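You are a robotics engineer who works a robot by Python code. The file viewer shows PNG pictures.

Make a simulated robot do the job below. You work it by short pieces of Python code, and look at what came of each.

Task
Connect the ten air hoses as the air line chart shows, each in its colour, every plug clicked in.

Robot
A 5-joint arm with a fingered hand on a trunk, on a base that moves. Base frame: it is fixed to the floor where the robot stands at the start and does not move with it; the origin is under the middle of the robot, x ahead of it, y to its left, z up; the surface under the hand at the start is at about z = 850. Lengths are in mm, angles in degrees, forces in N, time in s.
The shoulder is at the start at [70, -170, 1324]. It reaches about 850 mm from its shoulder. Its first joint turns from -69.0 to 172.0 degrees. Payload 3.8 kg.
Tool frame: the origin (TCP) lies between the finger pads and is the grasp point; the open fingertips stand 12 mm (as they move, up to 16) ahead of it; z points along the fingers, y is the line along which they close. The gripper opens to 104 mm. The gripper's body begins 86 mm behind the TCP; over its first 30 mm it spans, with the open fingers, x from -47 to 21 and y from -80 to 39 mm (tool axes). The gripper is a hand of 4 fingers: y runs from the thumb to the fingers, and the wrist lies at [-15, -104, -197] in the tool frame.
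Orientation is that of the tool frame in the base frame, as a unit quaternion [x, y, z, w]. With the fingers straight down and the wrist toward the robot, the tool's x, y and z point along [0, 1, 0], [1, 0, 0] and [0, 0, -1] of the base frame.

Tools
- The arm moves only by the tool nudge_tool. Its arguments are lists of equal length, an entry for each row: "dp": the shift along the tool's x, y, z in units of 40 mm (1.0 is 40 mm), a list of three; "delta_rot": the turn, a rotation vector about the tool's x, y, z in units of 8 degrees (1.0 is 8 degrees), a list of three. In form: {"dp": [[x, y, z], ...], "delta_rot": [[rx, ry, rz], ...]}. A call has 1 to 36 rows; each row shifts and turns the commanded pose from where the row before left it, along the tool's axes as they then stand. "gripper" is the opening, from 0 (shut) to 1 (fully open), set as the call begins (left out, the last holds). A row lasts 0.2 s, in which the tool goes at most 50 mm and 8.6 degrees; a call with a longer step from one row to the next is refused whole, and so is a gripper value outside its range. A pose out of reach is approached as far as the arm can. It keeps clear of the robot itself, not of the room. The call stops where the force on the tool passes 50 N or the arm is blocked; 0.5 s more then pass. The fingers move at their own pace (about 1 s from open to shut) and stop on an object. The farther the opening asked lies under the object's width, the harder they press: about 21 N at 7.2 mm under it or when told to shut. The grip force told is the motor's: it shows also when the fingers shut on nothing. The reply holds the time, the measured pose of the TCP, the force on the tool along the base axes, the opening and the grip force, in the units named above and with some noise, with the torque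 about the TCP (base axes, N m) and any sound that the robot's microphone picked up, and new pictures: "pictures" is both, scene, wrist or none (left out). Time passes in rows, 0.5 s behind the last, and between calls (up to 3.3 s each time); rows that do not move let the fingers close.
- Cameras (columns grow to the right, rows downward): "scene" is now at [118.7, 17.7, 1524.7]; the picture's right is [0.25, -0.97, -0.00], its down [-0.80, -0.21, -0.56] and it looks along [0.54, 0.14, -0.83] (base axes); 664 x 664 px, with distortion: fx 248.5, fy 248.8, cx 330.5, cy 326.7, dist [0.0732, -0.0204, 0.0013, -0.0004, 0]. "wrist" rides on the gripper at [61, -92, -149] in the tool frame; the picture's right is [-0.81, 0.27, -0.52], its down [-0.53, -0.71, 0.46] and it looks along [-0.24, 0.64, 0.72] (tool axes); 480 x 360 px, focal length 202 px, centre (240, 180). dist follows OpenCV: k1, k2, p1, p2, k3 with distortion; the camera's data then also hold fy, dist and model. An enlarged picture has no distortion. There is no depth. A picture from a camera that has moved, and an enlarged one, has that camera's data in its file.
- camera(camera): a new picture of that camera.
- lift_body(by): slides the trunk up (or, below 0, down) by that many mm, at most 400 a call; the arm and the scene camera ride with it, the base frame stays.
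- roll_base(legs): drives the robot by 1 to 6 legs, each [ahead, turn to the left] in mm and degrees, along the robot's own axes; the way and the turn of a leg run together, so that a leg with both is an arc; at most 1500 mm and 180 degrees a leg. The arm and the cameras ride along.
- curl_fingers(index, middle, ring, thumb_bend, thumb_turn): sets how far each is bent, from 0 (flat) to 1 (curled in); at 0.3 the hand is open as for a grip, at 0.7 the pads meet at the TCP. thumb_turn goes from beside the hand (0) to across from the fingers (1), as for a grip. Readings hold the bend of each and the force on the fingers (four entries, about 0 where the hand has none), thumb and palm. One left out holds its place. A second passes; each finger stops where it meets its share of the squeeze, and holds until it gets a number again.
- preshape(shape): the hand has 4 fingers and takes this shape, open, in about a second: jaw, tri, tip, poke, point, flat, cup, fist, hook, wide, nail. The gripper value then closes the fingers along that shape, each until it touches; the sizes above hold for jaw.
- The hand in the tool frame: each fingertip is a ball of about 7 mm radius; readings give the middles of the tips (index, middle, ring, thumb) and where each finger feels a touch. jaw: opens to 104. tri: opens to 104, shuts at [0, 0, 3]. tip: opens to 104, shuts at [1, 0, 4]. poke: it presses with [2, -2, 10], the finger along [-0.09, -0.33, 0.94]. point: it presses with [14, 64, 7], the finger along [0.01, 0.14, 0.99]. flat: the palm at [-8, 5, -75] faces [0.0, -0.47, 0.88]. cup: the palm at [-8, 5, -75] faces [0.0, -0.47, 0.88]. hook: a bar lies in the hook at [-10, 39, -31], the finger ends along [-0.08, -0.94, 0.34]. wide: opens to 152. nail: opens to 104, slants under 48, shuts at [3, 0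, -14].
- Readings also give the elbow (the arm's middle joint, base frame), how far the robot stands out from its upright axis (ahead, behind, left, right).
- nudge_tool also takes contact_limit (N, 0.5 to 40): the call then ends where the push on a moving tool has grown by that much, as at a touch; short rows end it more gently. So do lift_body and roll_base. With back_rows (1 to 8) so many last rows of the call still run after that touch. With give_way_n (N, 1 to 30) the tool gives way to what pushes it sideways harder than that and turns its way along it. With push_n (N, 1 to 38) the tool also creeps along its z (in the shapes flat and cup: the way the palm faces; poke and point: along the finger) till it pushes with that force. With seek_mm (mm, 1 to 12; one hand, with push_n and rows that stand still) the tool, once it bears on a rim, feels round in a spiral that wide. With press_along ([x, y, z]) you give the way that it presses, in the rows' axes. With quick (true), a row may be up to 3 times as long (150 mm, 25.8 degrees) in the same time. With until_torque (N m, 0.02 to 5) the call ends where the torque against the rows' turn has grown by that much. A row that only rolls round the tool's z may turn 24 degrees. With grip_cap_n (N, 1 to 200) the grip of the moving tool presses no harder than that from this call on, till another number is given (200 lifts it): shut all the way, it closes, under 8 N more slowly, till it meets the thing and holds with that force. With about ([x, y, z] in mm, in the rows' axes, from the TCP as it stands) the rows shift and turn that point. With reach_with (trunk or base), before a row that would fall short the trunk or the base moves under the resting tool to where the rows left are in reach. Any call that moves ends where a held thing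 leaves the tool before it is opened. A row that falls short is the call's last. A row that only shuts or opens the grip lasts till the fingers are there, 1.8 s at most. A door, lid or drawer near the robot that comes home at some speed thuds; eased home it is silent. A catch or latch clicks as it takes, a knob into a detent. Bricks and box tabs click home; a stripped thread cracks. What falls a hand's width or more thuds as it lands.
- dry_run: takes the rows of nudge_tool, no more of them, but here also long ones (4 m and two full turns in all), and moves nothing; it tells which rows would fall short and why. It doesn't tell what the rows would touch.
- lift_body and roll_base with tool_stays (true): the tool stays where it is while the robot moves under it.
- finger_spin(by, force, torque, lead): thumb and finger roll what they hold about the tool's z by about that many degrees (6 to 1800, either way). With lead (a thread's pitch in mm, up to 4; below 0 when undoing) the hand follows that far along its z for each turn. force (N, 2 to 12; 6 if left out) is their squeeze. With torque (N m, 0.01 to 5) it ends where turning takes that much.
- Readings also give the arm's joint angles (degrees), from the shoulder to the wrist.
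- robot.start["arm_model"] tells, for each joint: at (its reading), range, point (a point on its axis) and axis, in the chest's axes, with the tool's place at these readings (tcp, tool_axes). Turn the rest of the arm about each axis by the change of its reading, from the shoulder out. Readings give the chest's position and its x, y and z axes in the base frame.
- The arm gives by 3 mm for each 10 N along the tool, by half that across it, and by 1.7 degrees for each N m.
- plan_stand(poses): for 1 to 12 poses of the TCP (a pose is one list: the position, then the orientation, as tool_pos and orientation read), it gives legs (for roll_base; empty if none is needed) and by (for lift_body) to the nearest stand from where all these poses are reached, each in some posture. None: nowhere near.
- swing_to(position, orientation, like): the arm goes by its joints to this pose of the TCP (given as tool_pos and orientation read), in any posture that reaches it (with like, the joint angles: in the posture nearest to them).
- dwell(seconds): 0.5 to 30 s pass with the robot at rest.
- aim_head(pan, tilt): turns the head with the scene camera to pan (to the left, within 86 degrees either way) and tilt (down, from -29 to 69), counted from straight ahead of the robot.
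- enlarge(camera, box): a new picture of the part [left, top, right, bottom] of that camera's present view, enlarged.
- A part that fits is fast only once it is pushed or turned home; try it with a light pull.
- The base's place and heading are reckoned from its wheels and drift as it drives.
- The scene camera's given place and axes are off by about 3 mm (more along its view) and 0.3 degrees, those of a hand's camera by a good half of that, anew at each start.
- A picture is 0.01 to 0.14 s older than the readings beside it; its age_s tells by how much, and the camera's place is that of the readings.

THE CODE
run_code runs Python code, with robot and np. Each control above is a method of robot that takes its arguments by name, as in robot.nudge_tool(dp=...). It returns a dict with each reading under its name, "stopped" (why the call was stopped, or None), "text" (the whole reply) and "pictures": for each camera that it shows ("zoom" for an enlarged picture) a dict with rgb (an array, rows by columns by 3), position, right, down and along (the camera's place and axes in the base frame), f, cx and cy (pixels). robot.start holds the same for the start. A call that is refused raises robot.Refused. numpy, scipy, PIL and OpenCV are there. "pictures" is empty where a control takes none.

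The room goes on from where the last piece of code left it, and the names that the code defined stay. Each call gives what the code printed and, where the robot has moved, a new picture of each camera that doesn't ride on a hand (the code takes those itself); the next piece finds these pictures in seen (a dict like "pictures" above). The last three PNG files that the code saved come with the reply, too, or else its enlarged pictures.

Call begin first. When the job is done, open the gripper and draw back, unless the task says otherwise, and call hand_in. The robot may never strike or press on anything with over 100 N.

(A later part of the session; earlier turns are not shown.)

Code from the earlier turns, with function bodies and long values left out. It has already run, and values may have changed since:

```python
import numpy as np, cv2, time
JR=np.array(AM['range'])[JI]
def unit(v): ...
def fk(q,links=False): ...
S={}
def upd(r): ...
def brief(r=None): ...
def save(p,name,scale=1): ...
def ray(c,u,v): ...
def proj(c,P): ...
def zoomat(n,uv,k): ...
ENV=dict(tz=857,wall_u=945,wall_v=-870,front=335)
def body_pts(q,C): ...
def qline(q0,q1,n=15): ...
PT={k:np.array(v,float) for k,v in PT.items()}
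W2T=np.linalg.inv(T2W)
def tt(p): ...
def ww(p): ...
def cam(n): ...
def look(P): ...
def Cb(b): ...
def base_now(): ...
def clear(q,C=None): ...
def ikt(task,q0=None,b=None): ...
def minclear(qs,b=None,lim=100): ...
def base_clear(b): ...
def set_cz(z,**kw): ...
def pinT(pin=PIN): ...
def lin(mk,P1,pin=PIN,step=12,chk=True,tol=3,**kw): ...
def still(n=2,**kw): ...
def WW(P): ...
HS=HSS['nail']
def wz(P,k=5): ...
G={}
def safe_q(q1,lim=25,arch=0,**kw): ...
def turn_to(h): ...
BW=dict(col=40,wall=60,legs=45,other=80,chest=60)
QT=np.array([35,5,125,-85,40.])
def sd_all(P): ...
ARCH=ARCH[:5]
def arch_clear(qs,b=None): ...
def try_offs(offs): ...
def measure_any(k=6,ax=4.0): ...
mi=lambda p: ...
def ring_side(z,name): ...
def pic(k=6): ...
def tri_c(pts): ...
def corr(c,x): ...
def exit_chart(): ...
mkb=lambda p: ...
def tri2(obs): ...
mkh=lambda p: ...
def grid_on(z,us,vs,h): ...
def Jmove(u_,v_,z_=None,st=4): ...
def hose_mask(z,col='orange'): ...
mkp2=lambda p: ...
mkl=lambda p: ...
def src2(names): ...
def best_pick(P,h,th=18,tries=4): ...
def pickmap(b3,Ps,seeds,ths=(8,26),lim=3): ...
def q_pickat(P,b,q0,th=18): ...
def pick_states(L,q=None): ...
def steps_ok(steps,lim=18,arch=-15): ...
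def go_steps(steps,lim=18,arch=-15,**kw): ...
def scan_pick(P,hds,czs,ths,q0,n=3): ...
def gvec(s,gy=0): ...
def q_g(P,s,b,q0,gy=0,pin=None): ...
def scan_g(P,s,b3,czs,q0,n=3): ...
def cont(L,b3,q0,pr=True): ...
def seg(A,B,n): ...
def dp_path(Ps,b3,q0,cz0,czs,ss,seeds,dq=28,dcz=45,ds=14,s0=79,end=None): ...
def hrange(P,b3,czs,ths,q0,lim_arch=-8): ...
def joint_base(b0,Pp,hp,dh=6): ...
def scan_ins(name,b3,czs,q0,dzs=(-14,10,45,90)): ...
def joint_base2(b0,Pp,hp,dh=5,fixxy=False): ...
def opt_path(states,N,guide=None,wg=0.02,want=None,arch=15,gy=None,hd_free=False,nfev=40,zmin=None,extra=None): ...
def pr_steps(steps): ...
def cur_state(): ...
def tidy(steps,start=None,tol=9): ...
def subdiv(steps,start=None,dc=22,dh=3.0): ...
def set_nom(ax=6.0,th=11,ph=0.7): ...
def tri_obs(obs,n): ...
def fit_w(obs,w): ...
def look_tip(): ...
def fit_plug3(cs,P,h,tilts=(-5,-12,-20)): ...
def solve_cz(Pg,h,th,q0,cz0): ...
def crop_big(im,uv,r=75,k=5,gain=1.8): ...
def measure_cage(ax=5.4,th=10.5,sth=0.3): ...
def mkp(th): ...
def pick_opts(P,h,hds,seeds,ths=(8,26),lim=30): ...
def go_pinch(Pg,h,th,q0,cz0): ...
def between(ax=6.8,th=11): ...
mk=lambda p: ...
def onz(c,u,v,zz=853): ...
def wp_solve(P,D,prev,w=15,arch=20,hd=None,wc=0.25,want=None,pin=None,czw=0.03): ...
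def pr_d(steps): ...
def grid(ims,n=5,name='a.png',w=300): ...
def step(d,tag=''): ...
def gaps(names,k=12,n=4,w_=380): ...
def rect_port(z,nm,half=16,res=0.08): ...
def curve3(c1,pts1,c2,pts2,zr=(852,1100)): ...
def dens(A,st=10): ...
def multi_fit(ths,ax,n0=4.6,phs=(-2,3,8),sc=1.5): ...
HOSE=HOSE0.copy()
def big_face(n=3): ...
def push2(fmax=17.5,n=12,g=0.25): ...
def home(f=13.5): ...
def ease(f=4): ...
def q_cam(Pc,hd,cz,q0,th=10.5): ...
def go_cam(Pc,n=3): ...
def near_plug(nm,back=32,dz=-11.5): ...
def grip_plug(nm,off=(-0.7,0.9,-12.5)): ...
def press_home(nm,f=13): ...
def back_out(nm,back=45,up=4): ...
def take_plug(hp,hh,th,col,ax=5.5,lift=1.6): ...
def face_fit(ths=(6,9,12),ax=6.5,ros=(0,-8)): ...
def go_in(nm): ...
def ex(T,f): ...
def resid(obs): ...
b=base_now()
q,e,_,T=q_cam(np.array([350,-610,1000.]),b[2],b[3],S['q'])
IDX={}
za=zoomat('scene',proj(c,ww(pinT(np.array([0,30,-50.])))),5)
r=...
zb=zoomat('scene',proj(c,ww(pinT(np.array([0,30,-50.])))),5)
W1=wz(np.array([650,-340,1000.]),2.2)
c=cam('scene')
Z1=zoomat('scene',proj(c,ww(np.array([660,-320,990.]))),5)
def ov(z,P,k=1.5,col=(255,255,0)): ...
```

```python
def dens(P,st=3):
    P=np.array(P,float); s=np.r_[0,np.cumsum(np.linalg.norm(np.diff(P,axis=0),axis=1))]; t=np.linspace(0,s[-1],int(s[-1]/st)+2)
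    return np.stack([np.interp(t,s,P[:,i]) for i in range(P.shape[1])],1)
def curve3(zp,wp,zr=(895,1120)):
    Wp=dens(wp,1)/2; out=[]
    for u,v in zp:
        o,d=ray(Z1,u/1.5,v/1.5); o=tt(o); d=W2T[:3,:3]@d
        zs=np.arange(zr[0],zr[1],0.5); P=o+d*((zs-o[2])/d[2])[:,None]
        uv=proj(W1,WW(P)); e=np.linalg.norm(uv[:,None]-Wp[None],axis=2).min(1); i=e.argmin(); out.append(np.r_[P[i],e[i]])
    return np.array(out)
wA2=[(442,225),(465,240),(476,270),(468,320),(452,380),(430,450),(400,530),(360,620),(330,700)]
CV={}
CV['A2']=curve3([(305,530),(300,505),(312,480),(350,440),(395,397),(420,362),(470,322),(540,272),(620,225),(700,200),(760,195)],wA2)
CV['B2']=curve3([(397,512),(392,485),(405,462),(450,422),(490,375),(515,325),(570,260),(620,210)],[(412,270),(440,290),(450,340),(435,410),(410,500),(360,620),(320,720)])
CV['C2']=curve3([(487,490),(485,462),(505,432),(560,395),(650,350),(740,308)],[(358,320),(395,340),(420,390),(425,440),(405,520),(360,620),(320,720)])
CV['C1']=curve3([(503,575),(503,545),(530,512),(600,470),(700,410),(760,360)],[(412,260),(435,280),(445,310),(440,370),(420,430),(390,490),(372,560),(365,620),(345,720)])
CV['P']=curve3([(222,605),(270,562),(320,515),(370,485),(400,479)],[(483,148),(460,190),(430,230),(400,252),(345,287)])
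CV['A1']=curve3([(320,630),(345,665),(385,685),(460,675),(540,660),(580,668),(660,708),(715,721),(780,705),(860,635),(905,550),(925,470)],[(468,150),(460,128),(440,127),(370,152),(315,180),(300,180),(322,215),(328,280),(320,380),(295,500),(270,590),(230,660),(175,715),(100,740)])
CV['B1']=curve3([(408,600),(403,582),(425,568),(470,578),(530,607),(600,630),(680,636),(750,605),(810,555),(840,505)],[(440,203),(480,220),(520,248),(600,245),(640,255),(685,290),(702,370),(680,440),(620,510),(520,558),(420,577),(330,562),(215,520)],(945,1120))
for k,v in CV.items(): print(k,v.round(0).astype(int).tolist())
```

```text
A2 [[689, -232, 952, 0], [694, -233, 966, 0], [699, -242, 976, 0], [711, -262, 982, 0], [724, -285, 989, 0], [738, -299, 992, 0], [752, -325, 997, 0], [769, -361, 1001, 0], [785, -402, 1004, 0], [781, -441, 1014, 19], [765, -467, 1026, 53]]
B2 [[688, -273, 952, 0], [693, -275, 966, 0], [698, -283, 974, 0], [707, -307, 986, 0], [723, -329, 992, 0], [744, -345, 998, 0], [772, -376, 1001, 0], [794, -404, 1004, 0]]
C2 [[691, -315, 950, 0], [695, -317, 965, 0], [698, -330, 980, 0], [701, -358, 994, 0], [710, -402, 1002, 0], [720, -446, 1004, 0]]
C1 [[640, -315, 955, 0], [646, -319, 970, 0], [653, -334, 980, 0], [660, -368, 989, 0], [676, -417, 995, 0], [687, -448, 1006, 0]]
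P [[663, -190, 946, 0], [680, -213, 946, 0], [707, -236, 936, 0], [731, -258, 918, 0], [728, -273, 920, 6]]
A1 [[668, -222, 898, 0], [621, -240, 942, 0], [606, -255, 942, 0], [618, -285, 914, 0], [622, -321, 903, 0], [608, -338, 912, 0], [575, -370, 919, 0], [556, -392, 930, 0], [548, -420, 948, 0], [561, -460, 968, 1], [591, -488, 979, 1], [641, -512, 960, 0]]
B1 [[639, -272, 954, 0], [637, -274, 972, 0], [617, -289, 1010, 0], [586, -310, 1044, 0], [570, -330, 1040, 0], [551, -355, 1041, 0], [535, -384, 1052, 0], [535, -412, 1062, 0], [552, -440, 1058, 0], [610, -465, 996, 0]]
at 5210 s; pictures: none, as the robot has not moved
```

```python
r=upd(robot.curl_fingers(index=0.1)); r=still(3); print(r['bend'],r['fingertips'])
FTIP=np.array(r['fingertips'][0],float)
HS_nail=HS.copy()
kn=np.array([13,29,-83.])
HSP=np.vstack([HS_nail[:17],[[-11,32,-60,9],[-11,29,-80,12],[-10,-7,-50,8],[-25,-10,-58,8],[18,30,-26,8],[18,15,-26,9],[17,0,-30,11],[14,-14,-46,13],[10,-24,-66,16]],
   [np.r_[kn+(FTIP-kn)*s+np.array([0,.8,-.6])*3*np.sin(np.pi*s),9.5-2.5*s] for s in (0.2,0.35,0.5,0.65,0.8,0.9)],[np.r_[FTIP,7]]])
HS=HSP
FD=unit(FTIP-kn)
CV['A1'][0,:3]=[641,-230,948]
HOSE_old=HOSE.copy(); ARCH_old=list(ARCH)
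HP={k:dens(v[v[:,3]<8][:,:3],6) for k,v in CV.items()}
HOSE=np.vstack(list(HP.values()))
ARCH=[([630,-650,900],[860,-400,1075]),([630,-650,900],[860,-340,1000])]
def ovh(z,q,b=None,k=2):
    A,H,T=body_pts(q,Cb(base_now() if b is None else b)); im=cv2.resize(z['rgb'],None,fx=k,fy=k,interpolation=cv2.INTER_CUBIC).copy()
    for h in H:
        w=ww(h[:3]); dd=(w-z['position'])@z['along']
        if dd<30: continue
        uv=proj(z,w)*k; cv2.circle(im,(int(uv[0]),int(uv[1])),int(h[3]*z['f']/dd*k),(255,255,0),1)
    return im
c=cam('scene'); z=zoomat('scene',proj(c,ww(pinT(np.array([0,30,-50.])))),6); save(ovh(z,S['q'],k=1.5),'b.png',1); save(ovh(cam('wrist'),S['q']),'a.png',1)
def hose_cl(q,b):
    A,H,T=body_pts(q,Cb(b)); B=np.vstack([A,H[:-4]]); out={}
    for k,v in HP.items(): out[k]=float((np.linalg.norm(B[:,None,:3]-v[None],axis=2)-B[:,3:4]).min()-2)
    return out
res=[]; rg=np.random.default_rng(0); b0=base_now()
import time; t0=time.time()
while time.time()-t0<40:
    b=np.array([rg.uniform(20,130),rg.uniform(-400,-60),rg.uniform(-15,45),rg.uniform(1380,1480)])
    bc=base_clear(b)
    if any(bc[k]<BW[k] for k in bc): continue
    az=np.radians(rg.uniform(90,170)); tgt=PT['B2']+np.array([9.5*np.cos(az),9.5*np.sin(az),32])
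    lean=np.radians(rg.uniform(5,25)); la=az+rg.normal()*0.4; dw=-np.array([np.sin(lean)*np.cos(la),np.sin(lean)*np.sin(la),np.cos(lean)])
    q0=np.array([40,10,100,-90,rg.uniform(-150,150)])
    q,e=ikt(lambda T:np.r_[T[:3,:3]@FTIP+T[:3,3]-tgt,20*(T[:3,:3]@FD-dw)],q0,b)
    T=Cb(b)@fk(q)
    if np.linalg.norm(T[:3,:3]@FTIP+T[:3,3]-tgt)>1 or e>4: continue
    if (q-JR[:,0]).min()<5 or (JR[:,1]-q).min()<5: continue
    c_=clear(q,b); h=hose_cl(q,b)
    A,H,T=body_pts(q,Cb(b)); blk=(sd_all(H[:-4,:3])['blocks']-H[:-4,3]).min()
    sc=min(min(h.values()),blk,min(v for k,v in c_.items() if k not in('hand-blocks','self'))-30,c_['self'])
    res.append((sc,b,q,np.degrees(az),T[:3,:3]@FD,T[:3,:3]@np.array([0,-.8,.6]),h))
res.sort(key=lambda x:-x[0]); print(len(res))
for x in res[:12]: print(round(x[0],1),x[1].round(0),x[2].round(0),round(x[3]),x[4].round(2),x[5].round(2),{k:round(v) for k,v in x[6].items() if v<40})
```

```text
[0.09, 1.0, 1.0, 1.0, 0.87] [[10.1, 85.2, -13.5], [-10.2, -6.6, -56.8], [-25.1, -10.0, -63.2], [17.9, 30.3, -26.4]]
433
14.6 [  60. -114.   15. 1389.] [  27.    9.   87. -109.   88.] 126 [ 0.1  -0.16 -0.98] [-0.23  0.96 -0.14] {'A2': 15, 'B2': 18, 'P': 26, 'A1': 24, 'B1': 24}
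13.4 [  75.  -95.   14. 1428.] [ 21.  17.  88. -93. -74.] 128 [ 0.35 -0.19 -0.92] [-0.13 -0.97  0.19] {'A2': 16, 'B2': 13, 'C2': 34, 'C1': 24, 'B1': 20}
13.3 [  37.  -82.   20. 1381.] [  32.   24.   77. -106.  -58.] 132 [ 0.17 -0.31 -0.94] [-0.42 -0.87  0.25] {'A2': 13, 'B2': 15, 'C2': 36, 'C1': 35, 'B1': 15}
13.1 [  54. -172.   28. 1478.] [ 20.  22.  77. -91. -58.] 121 [ 0.28 -0.25 -0.93] [-0.2  -0.95  0.24] {'A2': 14, 'B2': 13, 'C2': 36, 'C1': 30, 'B1': 21}
12.8 [  98. -159.   26. 1464.] [ 10.  13.  94. -95. 114.] 136 [ 0.2  -0.17 -0.96] [ 0.    0.99 -0.14] {'A2': 13, 'B2': 21, 'P': 27, 'A1': 18, 'B1': 25}
12.7 [  54. -286.   33. 1441.] [  22.   10.   83. -102.   92.] 144 [ 0.12 -0.15 -0.98] [-0.44  0.89 -0.15] {'A2': 19, 'B2': 18, 'P': 29, 'A1': 24, 'B1': 13}
12.1 [ 104. -140.   18. 1397.] [  18.    8.   99. -110.  103.] 121 [ 0.14 -0.13 -0.98] [-0.04  0.99 -0.1 ] {'A2': 12, 'B2': 18, 'P': 28, 'A1': 23, 'B1': 26}
12.0 [ 102. -219.   34. 1436.] [   8.   16.  101. -106.   87.] 100 [ 0.18 -0.25 -0.95] [-0.56  0.79 -0.27] {'A2': 12, 'B2': 21, 'P': 22, 'A1': 20, 'B1': 13}
12.0 [ 129. -335.   44. 1474.] [  10.   20.   94. -104.  -43.] 141 [ 0.25 -0.23 -0.94] [-0.15 -0.96  0.23] {'A2': 13, 'B2': 12, 'C2': 34, 'C1': 28, 'B1': 22}
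11.8 [  85. -112.   16. 1412.] [  23.    9.   89. -108.   97.] 121 [ 0.08 -0.16 -0.98] [-0.11  0.99 -0.14] {'A2': 12, 'B2': 18, 'P': 27, 'A1': 25, 'B1': 30}
11.2 [  95. -306.   35. 1470.] [ 12.   9.  92. -93. 114.] 132 [ 0.22 -0.05 -0.98] [-0.18  0.98 -0.05] {'A2': 18, 'B2': 18, 'P': 32, 'A1': 22, 'B1': 11}
11.0 [ 118. -109.   16. 1417.] [  15.    9.   99. -107.  105.] 134 [ 0.13 -0.14 -0.98] [ 0.02  0.99 -0.11] {'A2': 11, 'B2': 19, 'P': 29, 'A1': 22, 'B1': 28}
at 5212 s; pictures: scene, b.png, a.png
```

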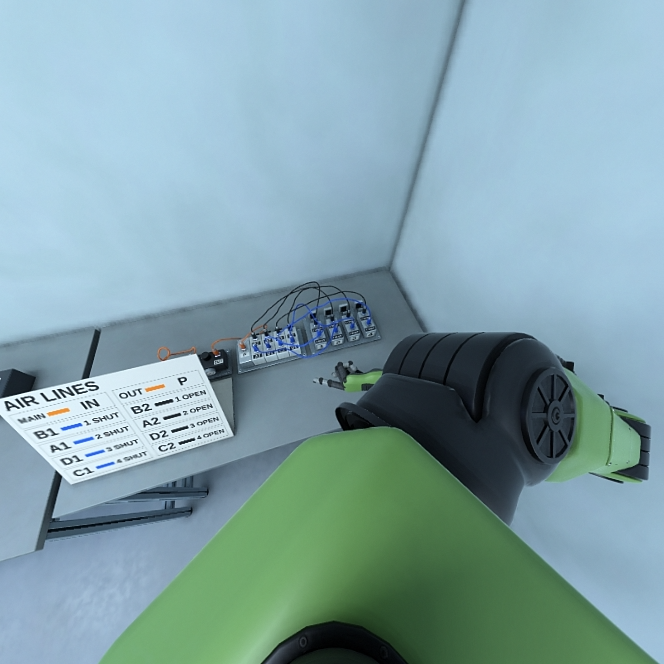

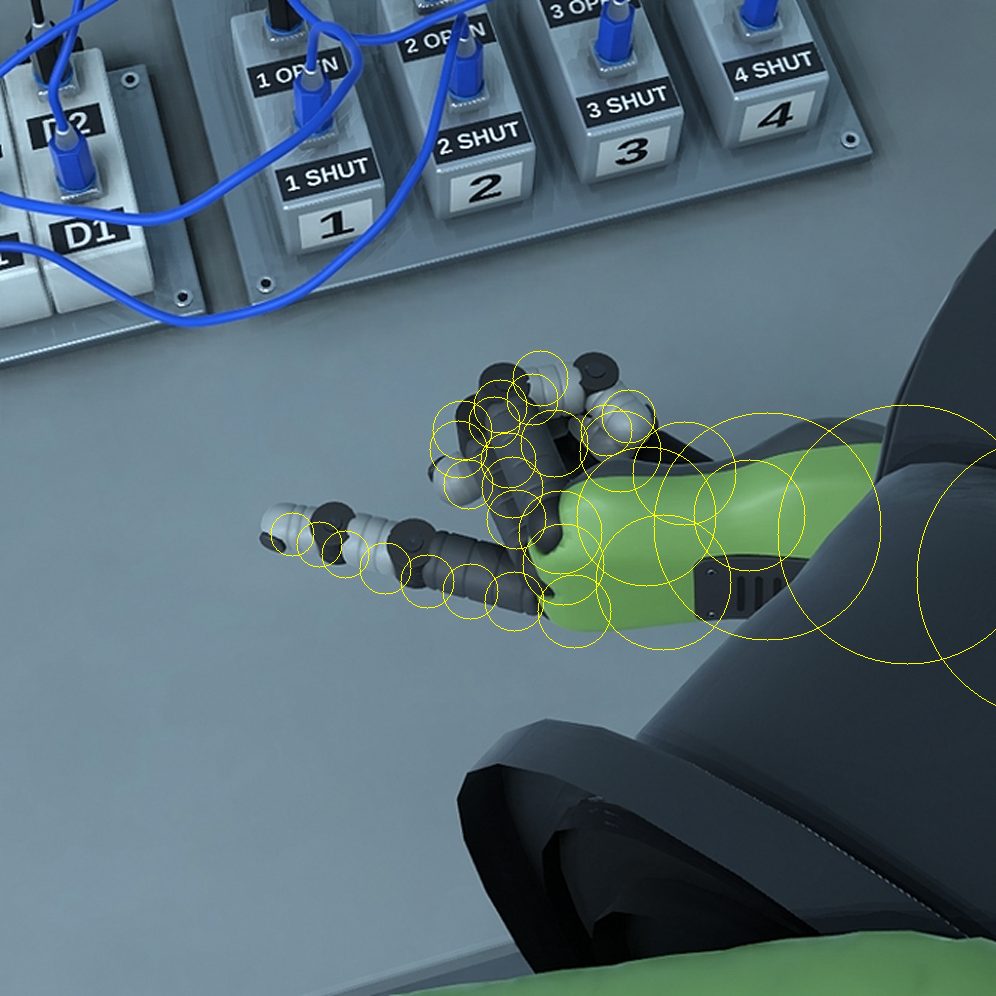

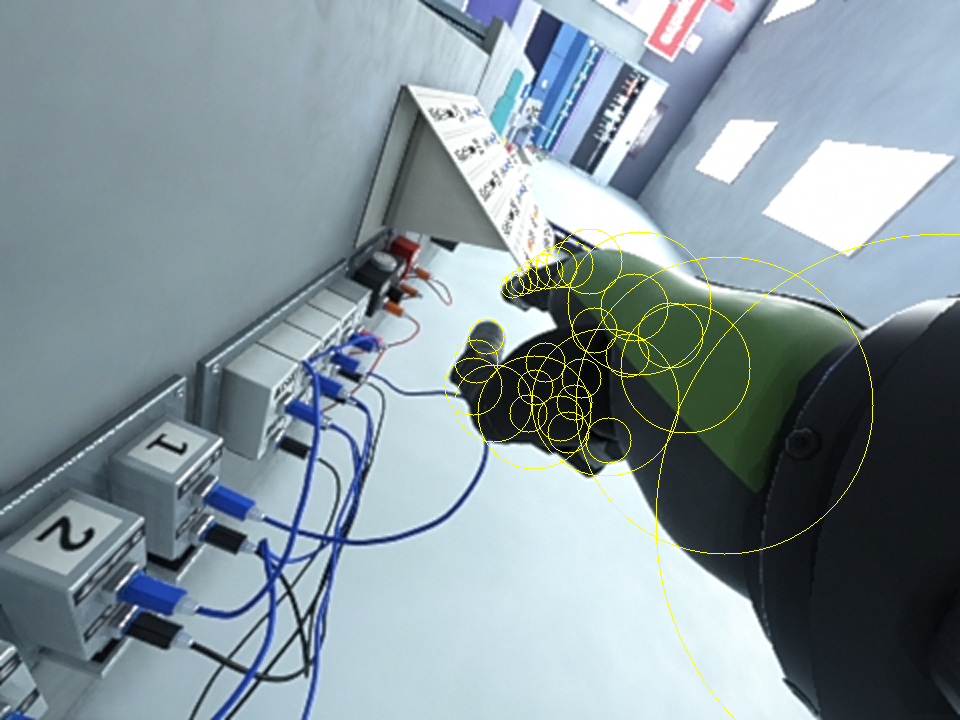

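```python
from scipy.optimize import minimize
def pk_task(tgt,dw,w=20): return lambda T:np.r_[T[:3,:3]@FTIP+T[:3,3]-tgt,w*(T[:3,:3]@FD-dw)]
def pk_eval(b,az,lean,la,q0=np.array([20,22,77,-91,-58.])):
    az,lean,la=np.radians([az,lean,la]); tgt=PT['B2']+np.array([9.5*np.cos(az),9.5*np.sin(az),32])
    dw=-np.array([np.sin(lean)*np.cos(la),np.sin(lean)*np.sin(la),np.cos(lean)])
    q,e=ikt(pk_task(tgt,dw),q0,b); A,H,T=body_pts(q,Cb(b)); c_=clear(q,b); h=hose_cl(q,b)
    blk=(sd_all(H[:-4,:3])['blocks']-H[:-4,3]).min()
    sc=min(min(h.values()),blk,min(v for k,v in c_.items() if k not in('hand-blocks','self'))-30,c_['self'],min((q-JR[:,0]).min(),(JR[:,1]-q).min())*1.5)-e
    return sc,q,T,h,c_
res=[]; t0=time.time()
while time.time()-t0<40:
    b=np.array([rg.uniform(30,110),rg.uniform(-380,-150),rg.uniform(20,50),rg.uniform(1420,1476)])
    bc=base_clear(b)
    if any(bc[k]<BW[k] for k in bc): continue
    a=(rg.uniform(110,160),rg.uniform(10,25),rg.uniform(110,170))
    sc,q,T,h,c_=pk_eval(b,*a); res.append((sc,b,a,q,T,h,c_))
res.sort(key=lambda x:-x[0]); print(len(res))
for x in res[:14]: print(round(x[0],1),x[1].round(0),np.round(x[2]),x[3].round(0),(x[4][:3,:3]@FD).round(2),(x[4][:3,:3]@[0,-.8,.6]).round(2),{k:round(v) for k,v in x[5].items() if v<40},{k:round(v) for k,v in x[6].items() if v<100})
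print(S['q'],base_now(),minclear(qline(S['q'],QT,20)),arch_clear(qline(S['q'],QT,20)))
```

```text
1353
15.1 [  37. -230.   33. 1432.] [156.  22. 135.] [  23.   23.   81. -101.  -53.] [ 0.26 -0.26 -0.93] [-0.25 -0.94  0.23] {'A2': 18, 'B2': 15, 'C2': 34, 'C1': 27, 'B1': 17} {'hand-table': 86, 'hand-blocks': -5}
14.6 [  76. -233.   33. 1439.] [155.  22. 136.] [  16.   22.   91. -104.  -46.] [ 0.27 -0.26 -0.93] [-0.31 -0.93  0.21] {'A2': 21, 'B2': 15, 'C2': 33, 'C1': 26, 'B1': 15} {'hand-table': 86, 'hand-blocks': -5}
14.4 [  62. -281.   38. 1463.] [149.  21. 131.] [  19.   21.   81. -101.  -40.] [ 0.23 -0.27 -0.94] [-0.36 -0.91  0.21] {'A2': 19, 'B2': 14, 'C2': 34, 'C1': 28, 'B1': 14} {'hand-table': 86, 'hand-blocks': -5}
14.4 [  32. -311.   45. 1429.] [152.  24. 125.] [  25.   27.   76. -105.  -47.] [ 0.23 -0.34 -0.91] [-0.21 -0.92  0.33] {'A2': 14, 'B2': 15, 'C2': 38, 'C1': 34, 'B1': 20} {'hand-table': 86, 'hand-blocks': -5}
14.3 [  65. -183.   33. 1431.] [132.  25. 128.] [  18.   26.   88. -104.  -55.] [ 0.26 -0.33 -0.91] [-0.2  -0.93  0.32] {'A2': 14, 'B2': 16, 'C2': 40, 'C1': 35, 'P': 40, 'B1': 20} {'hand-table': 86, 'hand-blocks': -5, 'arm-chart': 92, 'hand-chart': 98}
14.3 [  81. -231.   34. 1444.] [134.  25. 149.] [ 12.  23.  95. -98. -58.] [ 0.36 -0.22 -0.91] [-0.06 -0.97  0.25] {'A2': 16, 'B2': 14, 'C2': 37, 'C1': 27, 'A1': 39, 'B1': 21} {'hand-table': 86, 'hand-blocks': -5}
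14.3 [  35. -223.   32. 1428.] [143.  22. 137.] [  24.   22.   80. -100.  -55.] [ 0.27 -0.25 -0.93] [-0.24 -0.94  0.23] {'A2': 17, 'B2': 14, 'C2': 35, 'C1': 28, 'B1': 18} {'hand-table': 86, 'hand-blocks': -5}
14.0 [  72. -313.   42. 1448.] [145.  23. 142.] [  16.   23.   88. -102.  -48.] [ 0.3  -0.24 -0.92] [-0.14 -0.96  0.24] {'A2': 16, 'B2': 14, 'C2': 35, 'C1': 27, 'B1': 20} {'hand-table': 86, 'hand-blocks': -5}
13.2 [  56. -359.   45. 1429.] [132.  21. 137.] [  24.   22.   82. -106.  -42.] [ 0.26 -0.24 -0.93] [-0.24 -0.95  0.22] {'A2': 15, 'B2': 13, 'C2': 35, 'C1': 29, 'B1': 19} {'hand-table': 86, 'hand-blocks': -5}
13.0 [  39. -203.   26. 1422.] [127.  20. 143.] [ 26.  19.  81. -99. -56.] [ 0.27 -0.2  -0.94] [-0.28 -0.95  0.16] {'A2': 17, 'B2': 13, 'C2': 32, 'C1': 26, 'B1': 17} {'hand-table': 86, 'hand-blocks': -5}
13.0 [ 103. -257.   29. 1469.] [143.  22. 164.] [ 10.  16.  95. -92. -53.] [ 0.37 -0.11 -0.92] [-0.16 -0.98  0.09] {'A2': 20, 'B2': 13, 'C2': 28, 'C1': 16, 'B1': 19} {'hand-table': 86, 'hand-blocks': -5, 'self': 92}
12.9 [  43. -273.   37. 1449.] [159.  21. 136.] [ 23.  23.  78. -99. -56.] [ 0.26 -0.25 -0.93] [-0.12 -0.96  0.26] {'A2': 14, 'B2': 13, 'C2': 34, 'C1': 28, 'B1': 22} {'hand-table': 86, 'hand-blocks': -5}
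12.9 [  67. -289.   35. 1437.] [146.  24. 167.] [ 17.  20.  91. -93. -83.] [ 0.4  -0.09 -0.91] [ 0.36 -0.89  0.29] {'A2': 13, 'B2': 14, 'C2': 30, 'C1': 31, 'B1': 22} {'hand-table': 86, 'hand-blocks': -5}
12.7 [  40. -298.   38. 1461.] [133.  25. 165.] [ 19.  21.  81. -87. -83.] [ 0.4  -0.11 -0.91] [ 0.39 -0.87  0.32] {'A2': 13, 'B2': 15, 'C2': 31, 'C1': 35, 'B1': 24} {'hand-table': 86, 'hand-blocks': -5}
[-49.6  35.1 105.3  30.6 -61.3] [  74.98 -384.89   30.13 1475.39] {'arm-wall': 44, 'self': 54} -5.060786001170801
at 5212 s; pictures: none, as the robot has not moved
```

```python
b0=base_now(); res=[]; t0=time.time()
while time.time()-t0<25:
    b=np.array([b0[0],b0[1],rg.uniform(40,62),rg.uniform(1420,1476)])
    bc=base_clear(b)
    if any(bc[k]<BW[k] for k in bc): continue
    a=(rg.uniform(120,160),rg.uniform(15,26),rg.uniform(110,160))
    sc,q,T,h,c_=pk_eval(b,*a); res.append((sc,b,a,q,T,h,c_))
res.sort(key=lambda x:-x[0]); print(len(res))
for x in res[:10]: print(round(x[0],1),x[1].round(0),np.round(x[2]),x[3].round(0),(x[4][:3,:3]@FD).round(2),(x[4][:3,:3]@[0,-.8,.6]).round(2),{k:round(v) for k,v in x[5].items() if v<40},{k:round(v) for k,v in x[6].items() if v<100})
x=res[0]; bP=x[1]; dw=x[4][:3,:3]@FD; tg=x[4][:3,:3]@FTIP+x[4][:3,3]; q=x[3]
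for hgt in (0,10,20,40,60,100,150,200):
    q,e=ikt(pk_task(tg+np.array([-.1,.15,1])*hgt,dw),q,bP); print(hgt,q.round(0),round(e,1),{k:round(v) for k,v in hose_cl(q,bP).items() if v<40},minclear([q],bP))
```

```text
874
16.5 [  75. -385.   51. 1445.] [160.  26. 150.] [  13.   25.   92. -102.  -39.] [ 0.38 -0.22 -0.9 ] [-0.14 -0.97  0.21] {'A2': 21, 'B2': 17, 'C2': 34, 'C1': 22, 'A1': 40, 'B1': 18} {'hand-table': 86, 'hand-blocks': -5}
15.2 [  75. -385.   51. 1453.] [144.  24. 142.] [  16.   24.   86. -103.  -38.] [ 0.32 -0.25 -0.91] [-0.18 -0.95  0.24] {'A2': 18, 'B2': 15, 'C2': 36, 'C1': 27, 'B1': 18} {'hand-table': 86, 'hand-blocks': -5}
14.8 [  75. -385.   47. 1443.] [154.  22. 150.] [  17.   22.   89. -102.  -39.] [ 0.33 -0.19 -0.92] [-0.19 -0.97  0.17] {'A2': 20, 'B2': 15, 'C2': 32, 'C1': 21, 'B1': 18} {'hand-table': 86, 'hand-blocks': -5}
14.7 [  75. -385.   52. 1450.] [124.  25. 137.] [  17.   25.   85. -105.  -34.] [ 0.3  -0.29 -0.91] [-0.25 -0.94  0.25] {'A2': 17, 'B2': 15, 'C2': 38, 'C1': 30, 'B1': 17} {'hand-table': 86, 'hand-blocks': -5}
14.5 [  75. -385.   48. 1470.] [137.  24. 156.] [ 13.  22.  88. -95. -32.] [ 0.37 -0.17 -0.91] [-0.26 -0.96  0.11] {'A2': 22, 'B2': 15, 'C2': 32, 'C1': 19, 'B1': 15} {'hand-table': 86, 'hand-blocks': -5}
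14.5 [  75. -385.   47. 1424.] [156.  24. 157.] [  16.   23.   94. -103.  -45.] [ 0.38 -0.16 -0.91] [-0.09 -0.98  0.17] {'A2': 20, 'B2': 14, 'C2': 32, 'C1': 19, 'B1': 20} {'hand-table': 86, 'hand-blocks': -5}
13.8 [  75. -385.   46. 1428.] [130.  21. 150.] [  19.   21.   90. -105.  -37.] [ 0.32 -0.18 -0.93] [-0.26 -0.96  0.14] {'A2': 19, 'B2': 14, 'C2': 32, 'C1': 23, 'B1': 17} {'hand-table': 86, 'hand-blocks': -5}
13.8 [  75. -385.   47. 1468.] [127.  21. 144.] [  18.   21.   82. -100.  -33.] [ 0.29 -0.21 -0.93] [-0.29 -0.94  0.16] {'A2': 18, 'B2': 14, 'C2': 33, 'C1': 25, 'B1': 16} {'hand-table': 86, 'hand-blocks': -5}
13.8 [  75. -385.   53. 1451.] [153.  26. 147.] [  14.   27.   88. -101.  -55.] [ 0.37 -0.24 -0.9 ] [ 0.13 -0.93  0.34] {'A2': 14, 'B2': 15, 'C2': 38, 'C1': 30, 'A1': 38, 'B1': 26} {'hand-table': 86, 'hand-blocks': -5, 'arm-chart': 99}
13.7 [  75. -385.   53. 1462.] [156.  24. 128.] [  19.   26.   79. -105.  -42.] [ 0.25 -0.33 -0.91] [-0.13 -0.93  0.34] {'A2': 14, 'B2': 15, 'C2': 38, 'C1': 33, 'B1': 22} {'hand-table': 86, 'hand-blocks': -5}
0 [  13.   25.   92. -102.  -39.] 0.0 {'A2': 21, 'B2': 17, 'C2': 34, 'C1': 22, 'A1': 40, 'B1': 18} {'hand-table': 86, 'hand-blocks': -5}
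10 [  14.   26.   93. -104.  -41.] 0.0 {'A2': 28, 'B2': 25, 'C1': 30, 'B1': 20} {'hand-table': 96, 'hand-blocks': 0}
20 [  14.   26.   94. -105.  -43.] 0.0 {'A2': 36, 'B2': 34, 'C1': 39, 'B1': 23} {'hand-blocks': 10}
40 [  16.   26.   96. -109.  -46.] 0.0 {'B1': 32} {'hand-blocks': 30}
60 [  17.   26.   98. -112.  -49.] 0.0 {} {'hand-blocks': 50}
100 [  23.   26.   99. -115.  -87.] 1.3 {} {'hand-blocks': 91}
150 [  24.   22.  109. -115. -145.] 4.5 {} {}
200 [  22.   21.  123. -115. -172.] 7.9 {} {}
at 5212 s; pictures: none, as the robot has not moved
```

```python
bP=np.array([b0[0],b0[1],51,1453.]); sc,qP,TP,h,c_=pk_eval(bP,144,24,142); DW=TP[:3,:3]@FD; TG=TP[:3,:3]@FTIP+TP[:3,3]; print(sc,qP,DW,TG)
for hd in (30,35,40,45,51):
    b=base_now(); b[2]=hd; print(hd,minclear([S['q']],b),round(arch_clear([S['q']],b)))
b=base_now(); b[2]=51
qpre,e=ikt(pk_task(TG+np.array([-8,12,85]),DW,8),qP,b); print(qpre,e,minclear([qpre],b),arch_clear([qpre],b))
# search via postures
rg=np.random.default_rng(2); q0=S['q'].copy(); best=[]
def pscore(qs,b):
    m=minclear(qs,b,lim=1000); return min(arch_clear(qs,b)+15,min(v for k,v in m.items() if k!='self'),m['self']+30)
t0=time.time()
while time.time()-t0<60:
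    v=np.clip(q0+(qpre-q0)*rg.uniform(.3,.9)+rg.normal(size=5)*[18,10,20,25,10],JR[:,0]+[10,6,20,4,5],JR[:,1]-6)
    s=pscore([v],b)
    if s<50: continue
    s=min(pscore(qline(v,qpre,8),b),pscore(qline(q0,v,12),b)); best.append((s,v))
best.sort(key=lambda x:-x[0]); print(len(best)); 
for s,v in best[:6]: print(round(s),v.round(0))
```

```text
14.34308345130275 [  16.44   24.84   85.5  -102.79  -43.53] [ 0.32 -0.25 -0.91] [ 683.31 -266.12  943.  ]
30 {'arm-wall': 44} 96
35 {'arm-wall': 52} 80
40 {'arm-wall': 63} 68
45 {'arm-wall': 77} 66
51 {'arm-wall': 96} 74
[  19.98   25.46   93.71 -114.2   -47.26] 1.7056552564592882e-13 {'hand-blocks': 76} 47.28888382227003
1319
62 [-25.  40. 136.  12. -64.]
62 [  9.  26. 138.  -3. -55.]
62 [ -7.  28. 136.   1. -65.]
62 [-14.  28. 124.  16. -46.]
62 [-19.  46. 138. -18. -39.]
62 [-13.  22. 122.  14. -74.]
at 5212 s; pictures: none, as the robot has not moved
```

```python
turn_to(51); brief(); b=base_now(); print(b)
qpre,e=ikt(pk_task(TG+np.array([-8,12,85]),DW,8),qP,b); print(qpre,e)
cands=[]
for s,v in best[:150]:
    if s<60: break
    qa=qline(S['q'],v,12); qb=qline(v,qpre,14)
    m=minclear(qa+qb if isinstance(qa,list) else np.vstack([qa,qb]),b,lim=1000)
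    cands.append((min(arch_clear(qa,b),arch_clear(qb[:-2],b),min(x for k,x in m.items() if k!='self'),m['self']+20)-0.03*(np.linalg.norm(v-S['q'])+np.linalg.norm(v-qpre)),v,m))
cands.sort(key=lambda x:-x[0]); s,v,m=cands[0]; print(s,v,{k:x for k,x in m.items() if x<100})
QV=v.copy(); Q_front=S['q'].copy()
safe_q(QV,lim=40,arch=40,step=25,contact_limit=5); brief()
safe_q(qpre,lim=40,arch=35,step=20,contact_limit=4); still(2); brief(); print(pinT(FTIP).round(1))
c=look(ww(PT['B2']+[0,0,40])); z=zoomat('scene',proj(c,ww(PT['B2']+[0,0,70])),6); save(z['rgb'],'b.png',1.5); save(cam('wrist')['rgb'],'a.png',2)
```

```text
t 5213.7 p [572.8, -108.4, 1031.4] q [-49.5  35.1 105.4  30.6 -61.3] F [0.3, 0.7, 0.4] w 41.3 ff 0.2 base [222.9, -320.2, 74.8] cz 1474.8 stop None
[  75.24 -384.56   50.75 1475.39]
[  19.71   25.26   94.25 -114.4   -44.27] 3.4106745198816735e-13
61.3522243945909 [ -9.24  21.06 123.96  22.55 -45.67] {'hand-blocks': 75, 'hand-chart': 88, 'arm-wall': 96}
t 5230.7 p [543.4, 98.3, 1372.9] q [ -9.3  20.8 124.2  22.3 -45.7] F [0.3, -0.1, -0.4] w 41.3 ff 0.1 base [222.9, -320.3, 74.8] cz 1474.0 stop None
   >> joints allow a turn about the tool's z of: [0.0, 0.0]
t 5252.6 p [736.9, -22.3, 1087.4] q [  19.8   25.4   93.7 -113.9  -44.5] F [-0.3, 0.4, -0.7] w 41.3 ff 0.1 base [222.9, -320.3, 74.8] cz 1474.7 stop None
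   >> mean force: [0.01, -0.31, -0.09] | joints allow a turn about the tool's z of: [0.0, 0.0]
[ 676.4 -255.4 1027.7]
at 5254 s; pictures: scene, b.png, a.png
```

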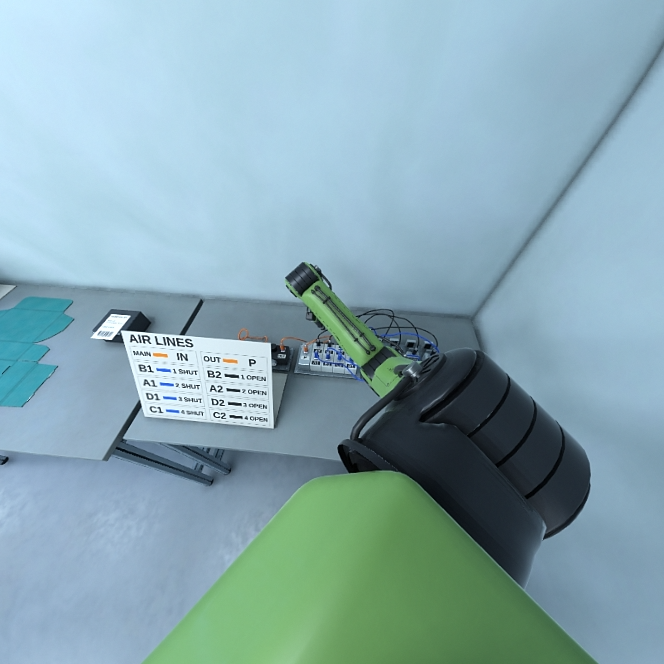

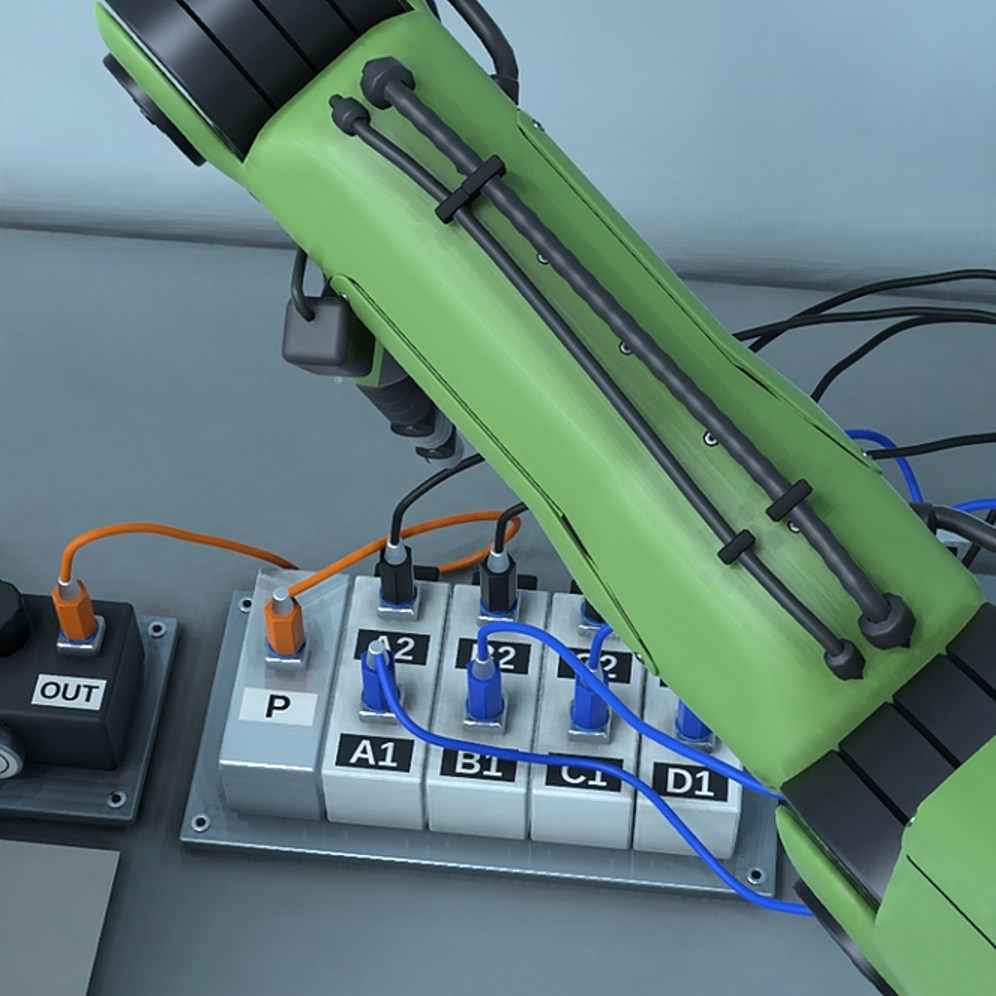

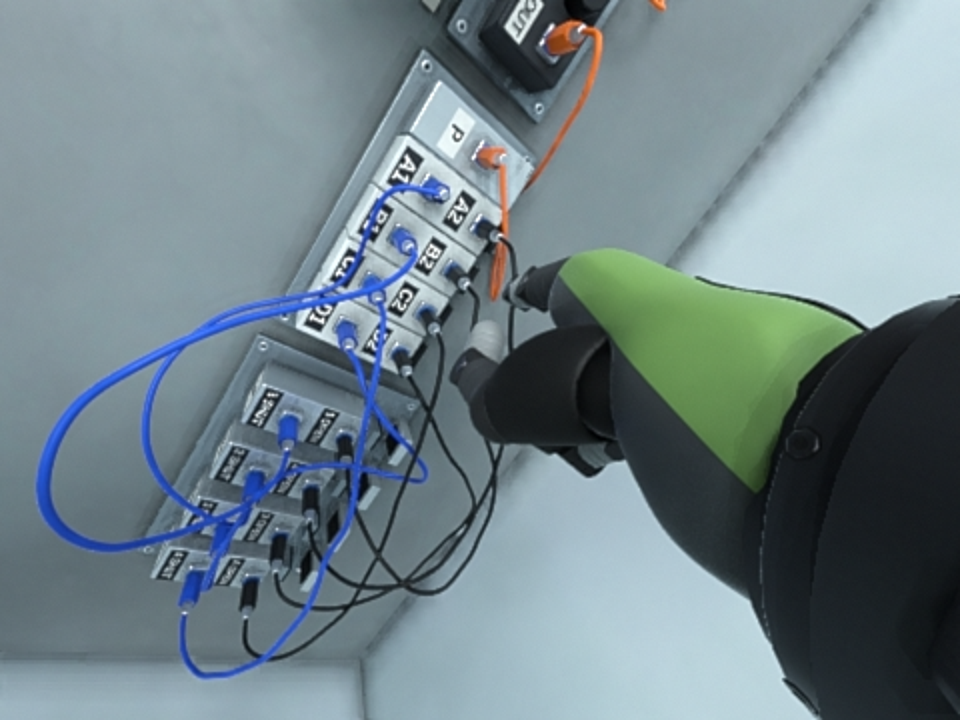

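```python
set_cz(1453,contact_limit=3); brief()
mp=lambda P: pk_task(P,DW,15)
lin(mp,TG+np.array([-5,6,35]),pin=FTIP,chk=False,contact_limit=2,step=5); r=still(2); brief(); print(pinT(FTIP).round(1),r['fingertips'][0],hose_cl(S['q'],base_now()))
def pk_view(k=2,kw=6,ks=12):
    zw=wz(PT['B2']+[0,0,30],kw); c=cam('scene'); zs=zoomat('scene',proj(c,ww(PT['B2']+[0,0,35])),ks); out=[]
    for z,kk in ((zw,k),(zs,1.5)):
        im=cv2.resize(z['rgb'],None,fx=kk,fy=kk,interpolation=cv2.INTER_CUBIC).copy(); im=(255*(im/255.)**0.7).astype(np.uint8)
        for n in ('A2','B2','C2','B1'):
            for h in (0,25,37):
                uv=proj(z,ww(PT[n]+[0,0,h]))*kk; cv2.drawMarker(im,(int(uv[0]),int(uv[1])),(255,255,0),0,9,1)
        w=ww(pinT(np.array(S['r']['fingertips'][0],float))); uv=proj(z,w)*kk; dd=(w-z['position'])@z['along']; cv2.circle(im,(int(uv[0]),int(uv[1])),int(7*z['f']/dd*kk),(0,255,0),1)
        out.append(im)
    save(out[0],'a.png',1); save(out[1],'b.png',1); return zw,zs
zw,zs=pk_view()
```

```text
t 5255.8 p [738.2, -20.8, 1066.8] q [  19.9   25.3   93.6 -113.8  -44.6] F [-0.2, -0.1, -0.2] w 41.3 ff 0.0 base [222.9, -320.2, 74.8] cz 1454.1 stop None
t 5257.9 p [739.8, -26.9, 1036.7] q [  17.6   24.9   90.6 -109.1  -43.1] F [-0.1, 0.5, -0.3] w 41.3 ff 0.1 base [222.9, -320.3, 74.8] cz 1454.1 stop None
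   >> mean force: [0.31, -0.09, -0.25] | joints allow a turn about the tool's z of: [0.0, 0.0]
[ 677.7 -260.9  977. ] [8.9, 85.3, -13.2] {'A2': 43.68026432422281, 'B2': 46.636597308865845, 'C2': 62.70764443948188, 'C1': 53.73977629714633, 'P': 69.16465651419679, 'A1': 63.06566841743492, 'B1': 28.18881477835066}
at 5258 s; pictures: scene, a.png, b.png
```

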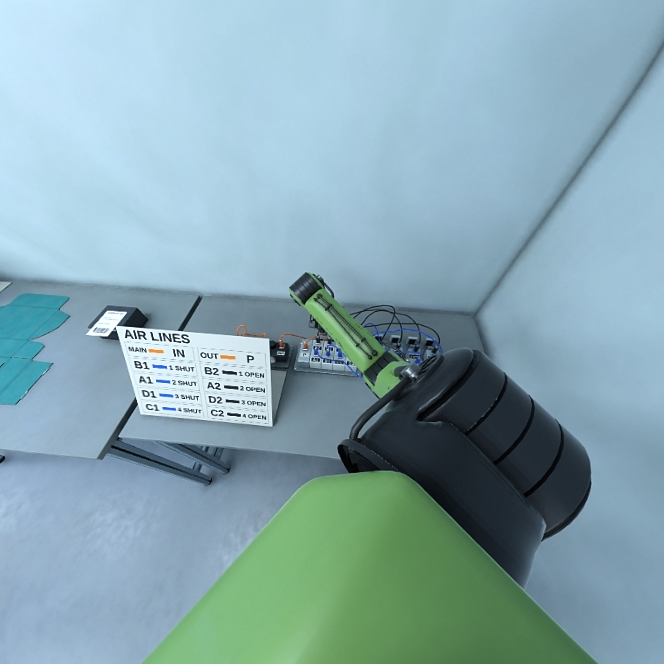

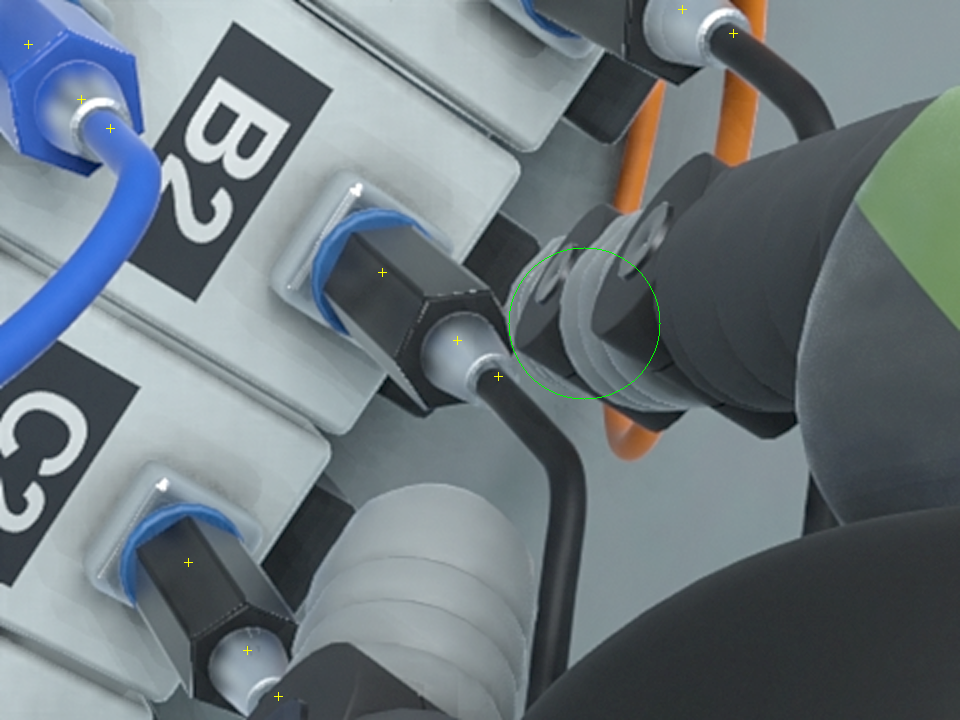

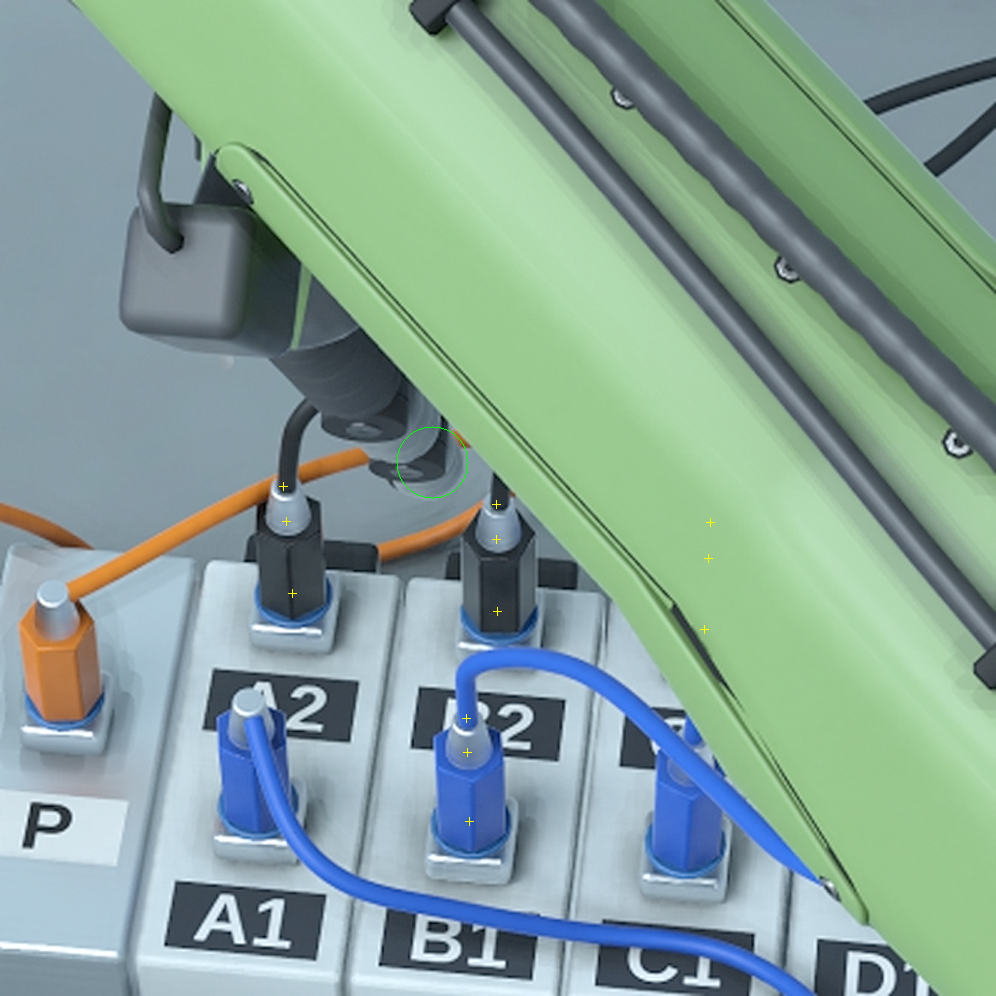

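```python
az=np.radians(156); RD=np.array([np.cos(az),np.sin(az),0])
FTIP=np.array(S['r']['fingertips'][0],float)
TG2=PT['B2']+RD*10.5+[0,-1.9,32]
print(TG2)
lin(mp,TG2+RD*2+[0,0,11],pin=FTIP,chk=False,contact_limit=1.5,step=4); r=still(2); brief(); print(pinT(FTIP).round(1),r['fingertips'][0],{k:round(v) for k,v in hose_cl(S['q'],base_now()).items()})
zw,zs=pk_view(ks=18)
```

```text
[ 681.41 -269.33  943.  ]
t 5260.2 p [745.7, -31.0, 1013.9] q [  15.9   24.9   88.1 -104.4  -44.9] F [-0.3, -0.1, -0.7] w 41.3 ff 0.0 base [222.9, -320.2, 74.8] cz 1454.1 stop None
   >> mean force: [-0.07, 0.32, 0.21] | joints allow a turn about the tool's z of: [0.0, 0.0]
[ 679.8 -267.2  953.9] [8.9, 85.3, -13.2] {'A2': 25, 'B2': 24, 'C2': 43, 'C1': 32, 'P': 54, 'A1': 46, 'B1': 22}
at 5260 s; pictures: scene, a.png, b.png
```

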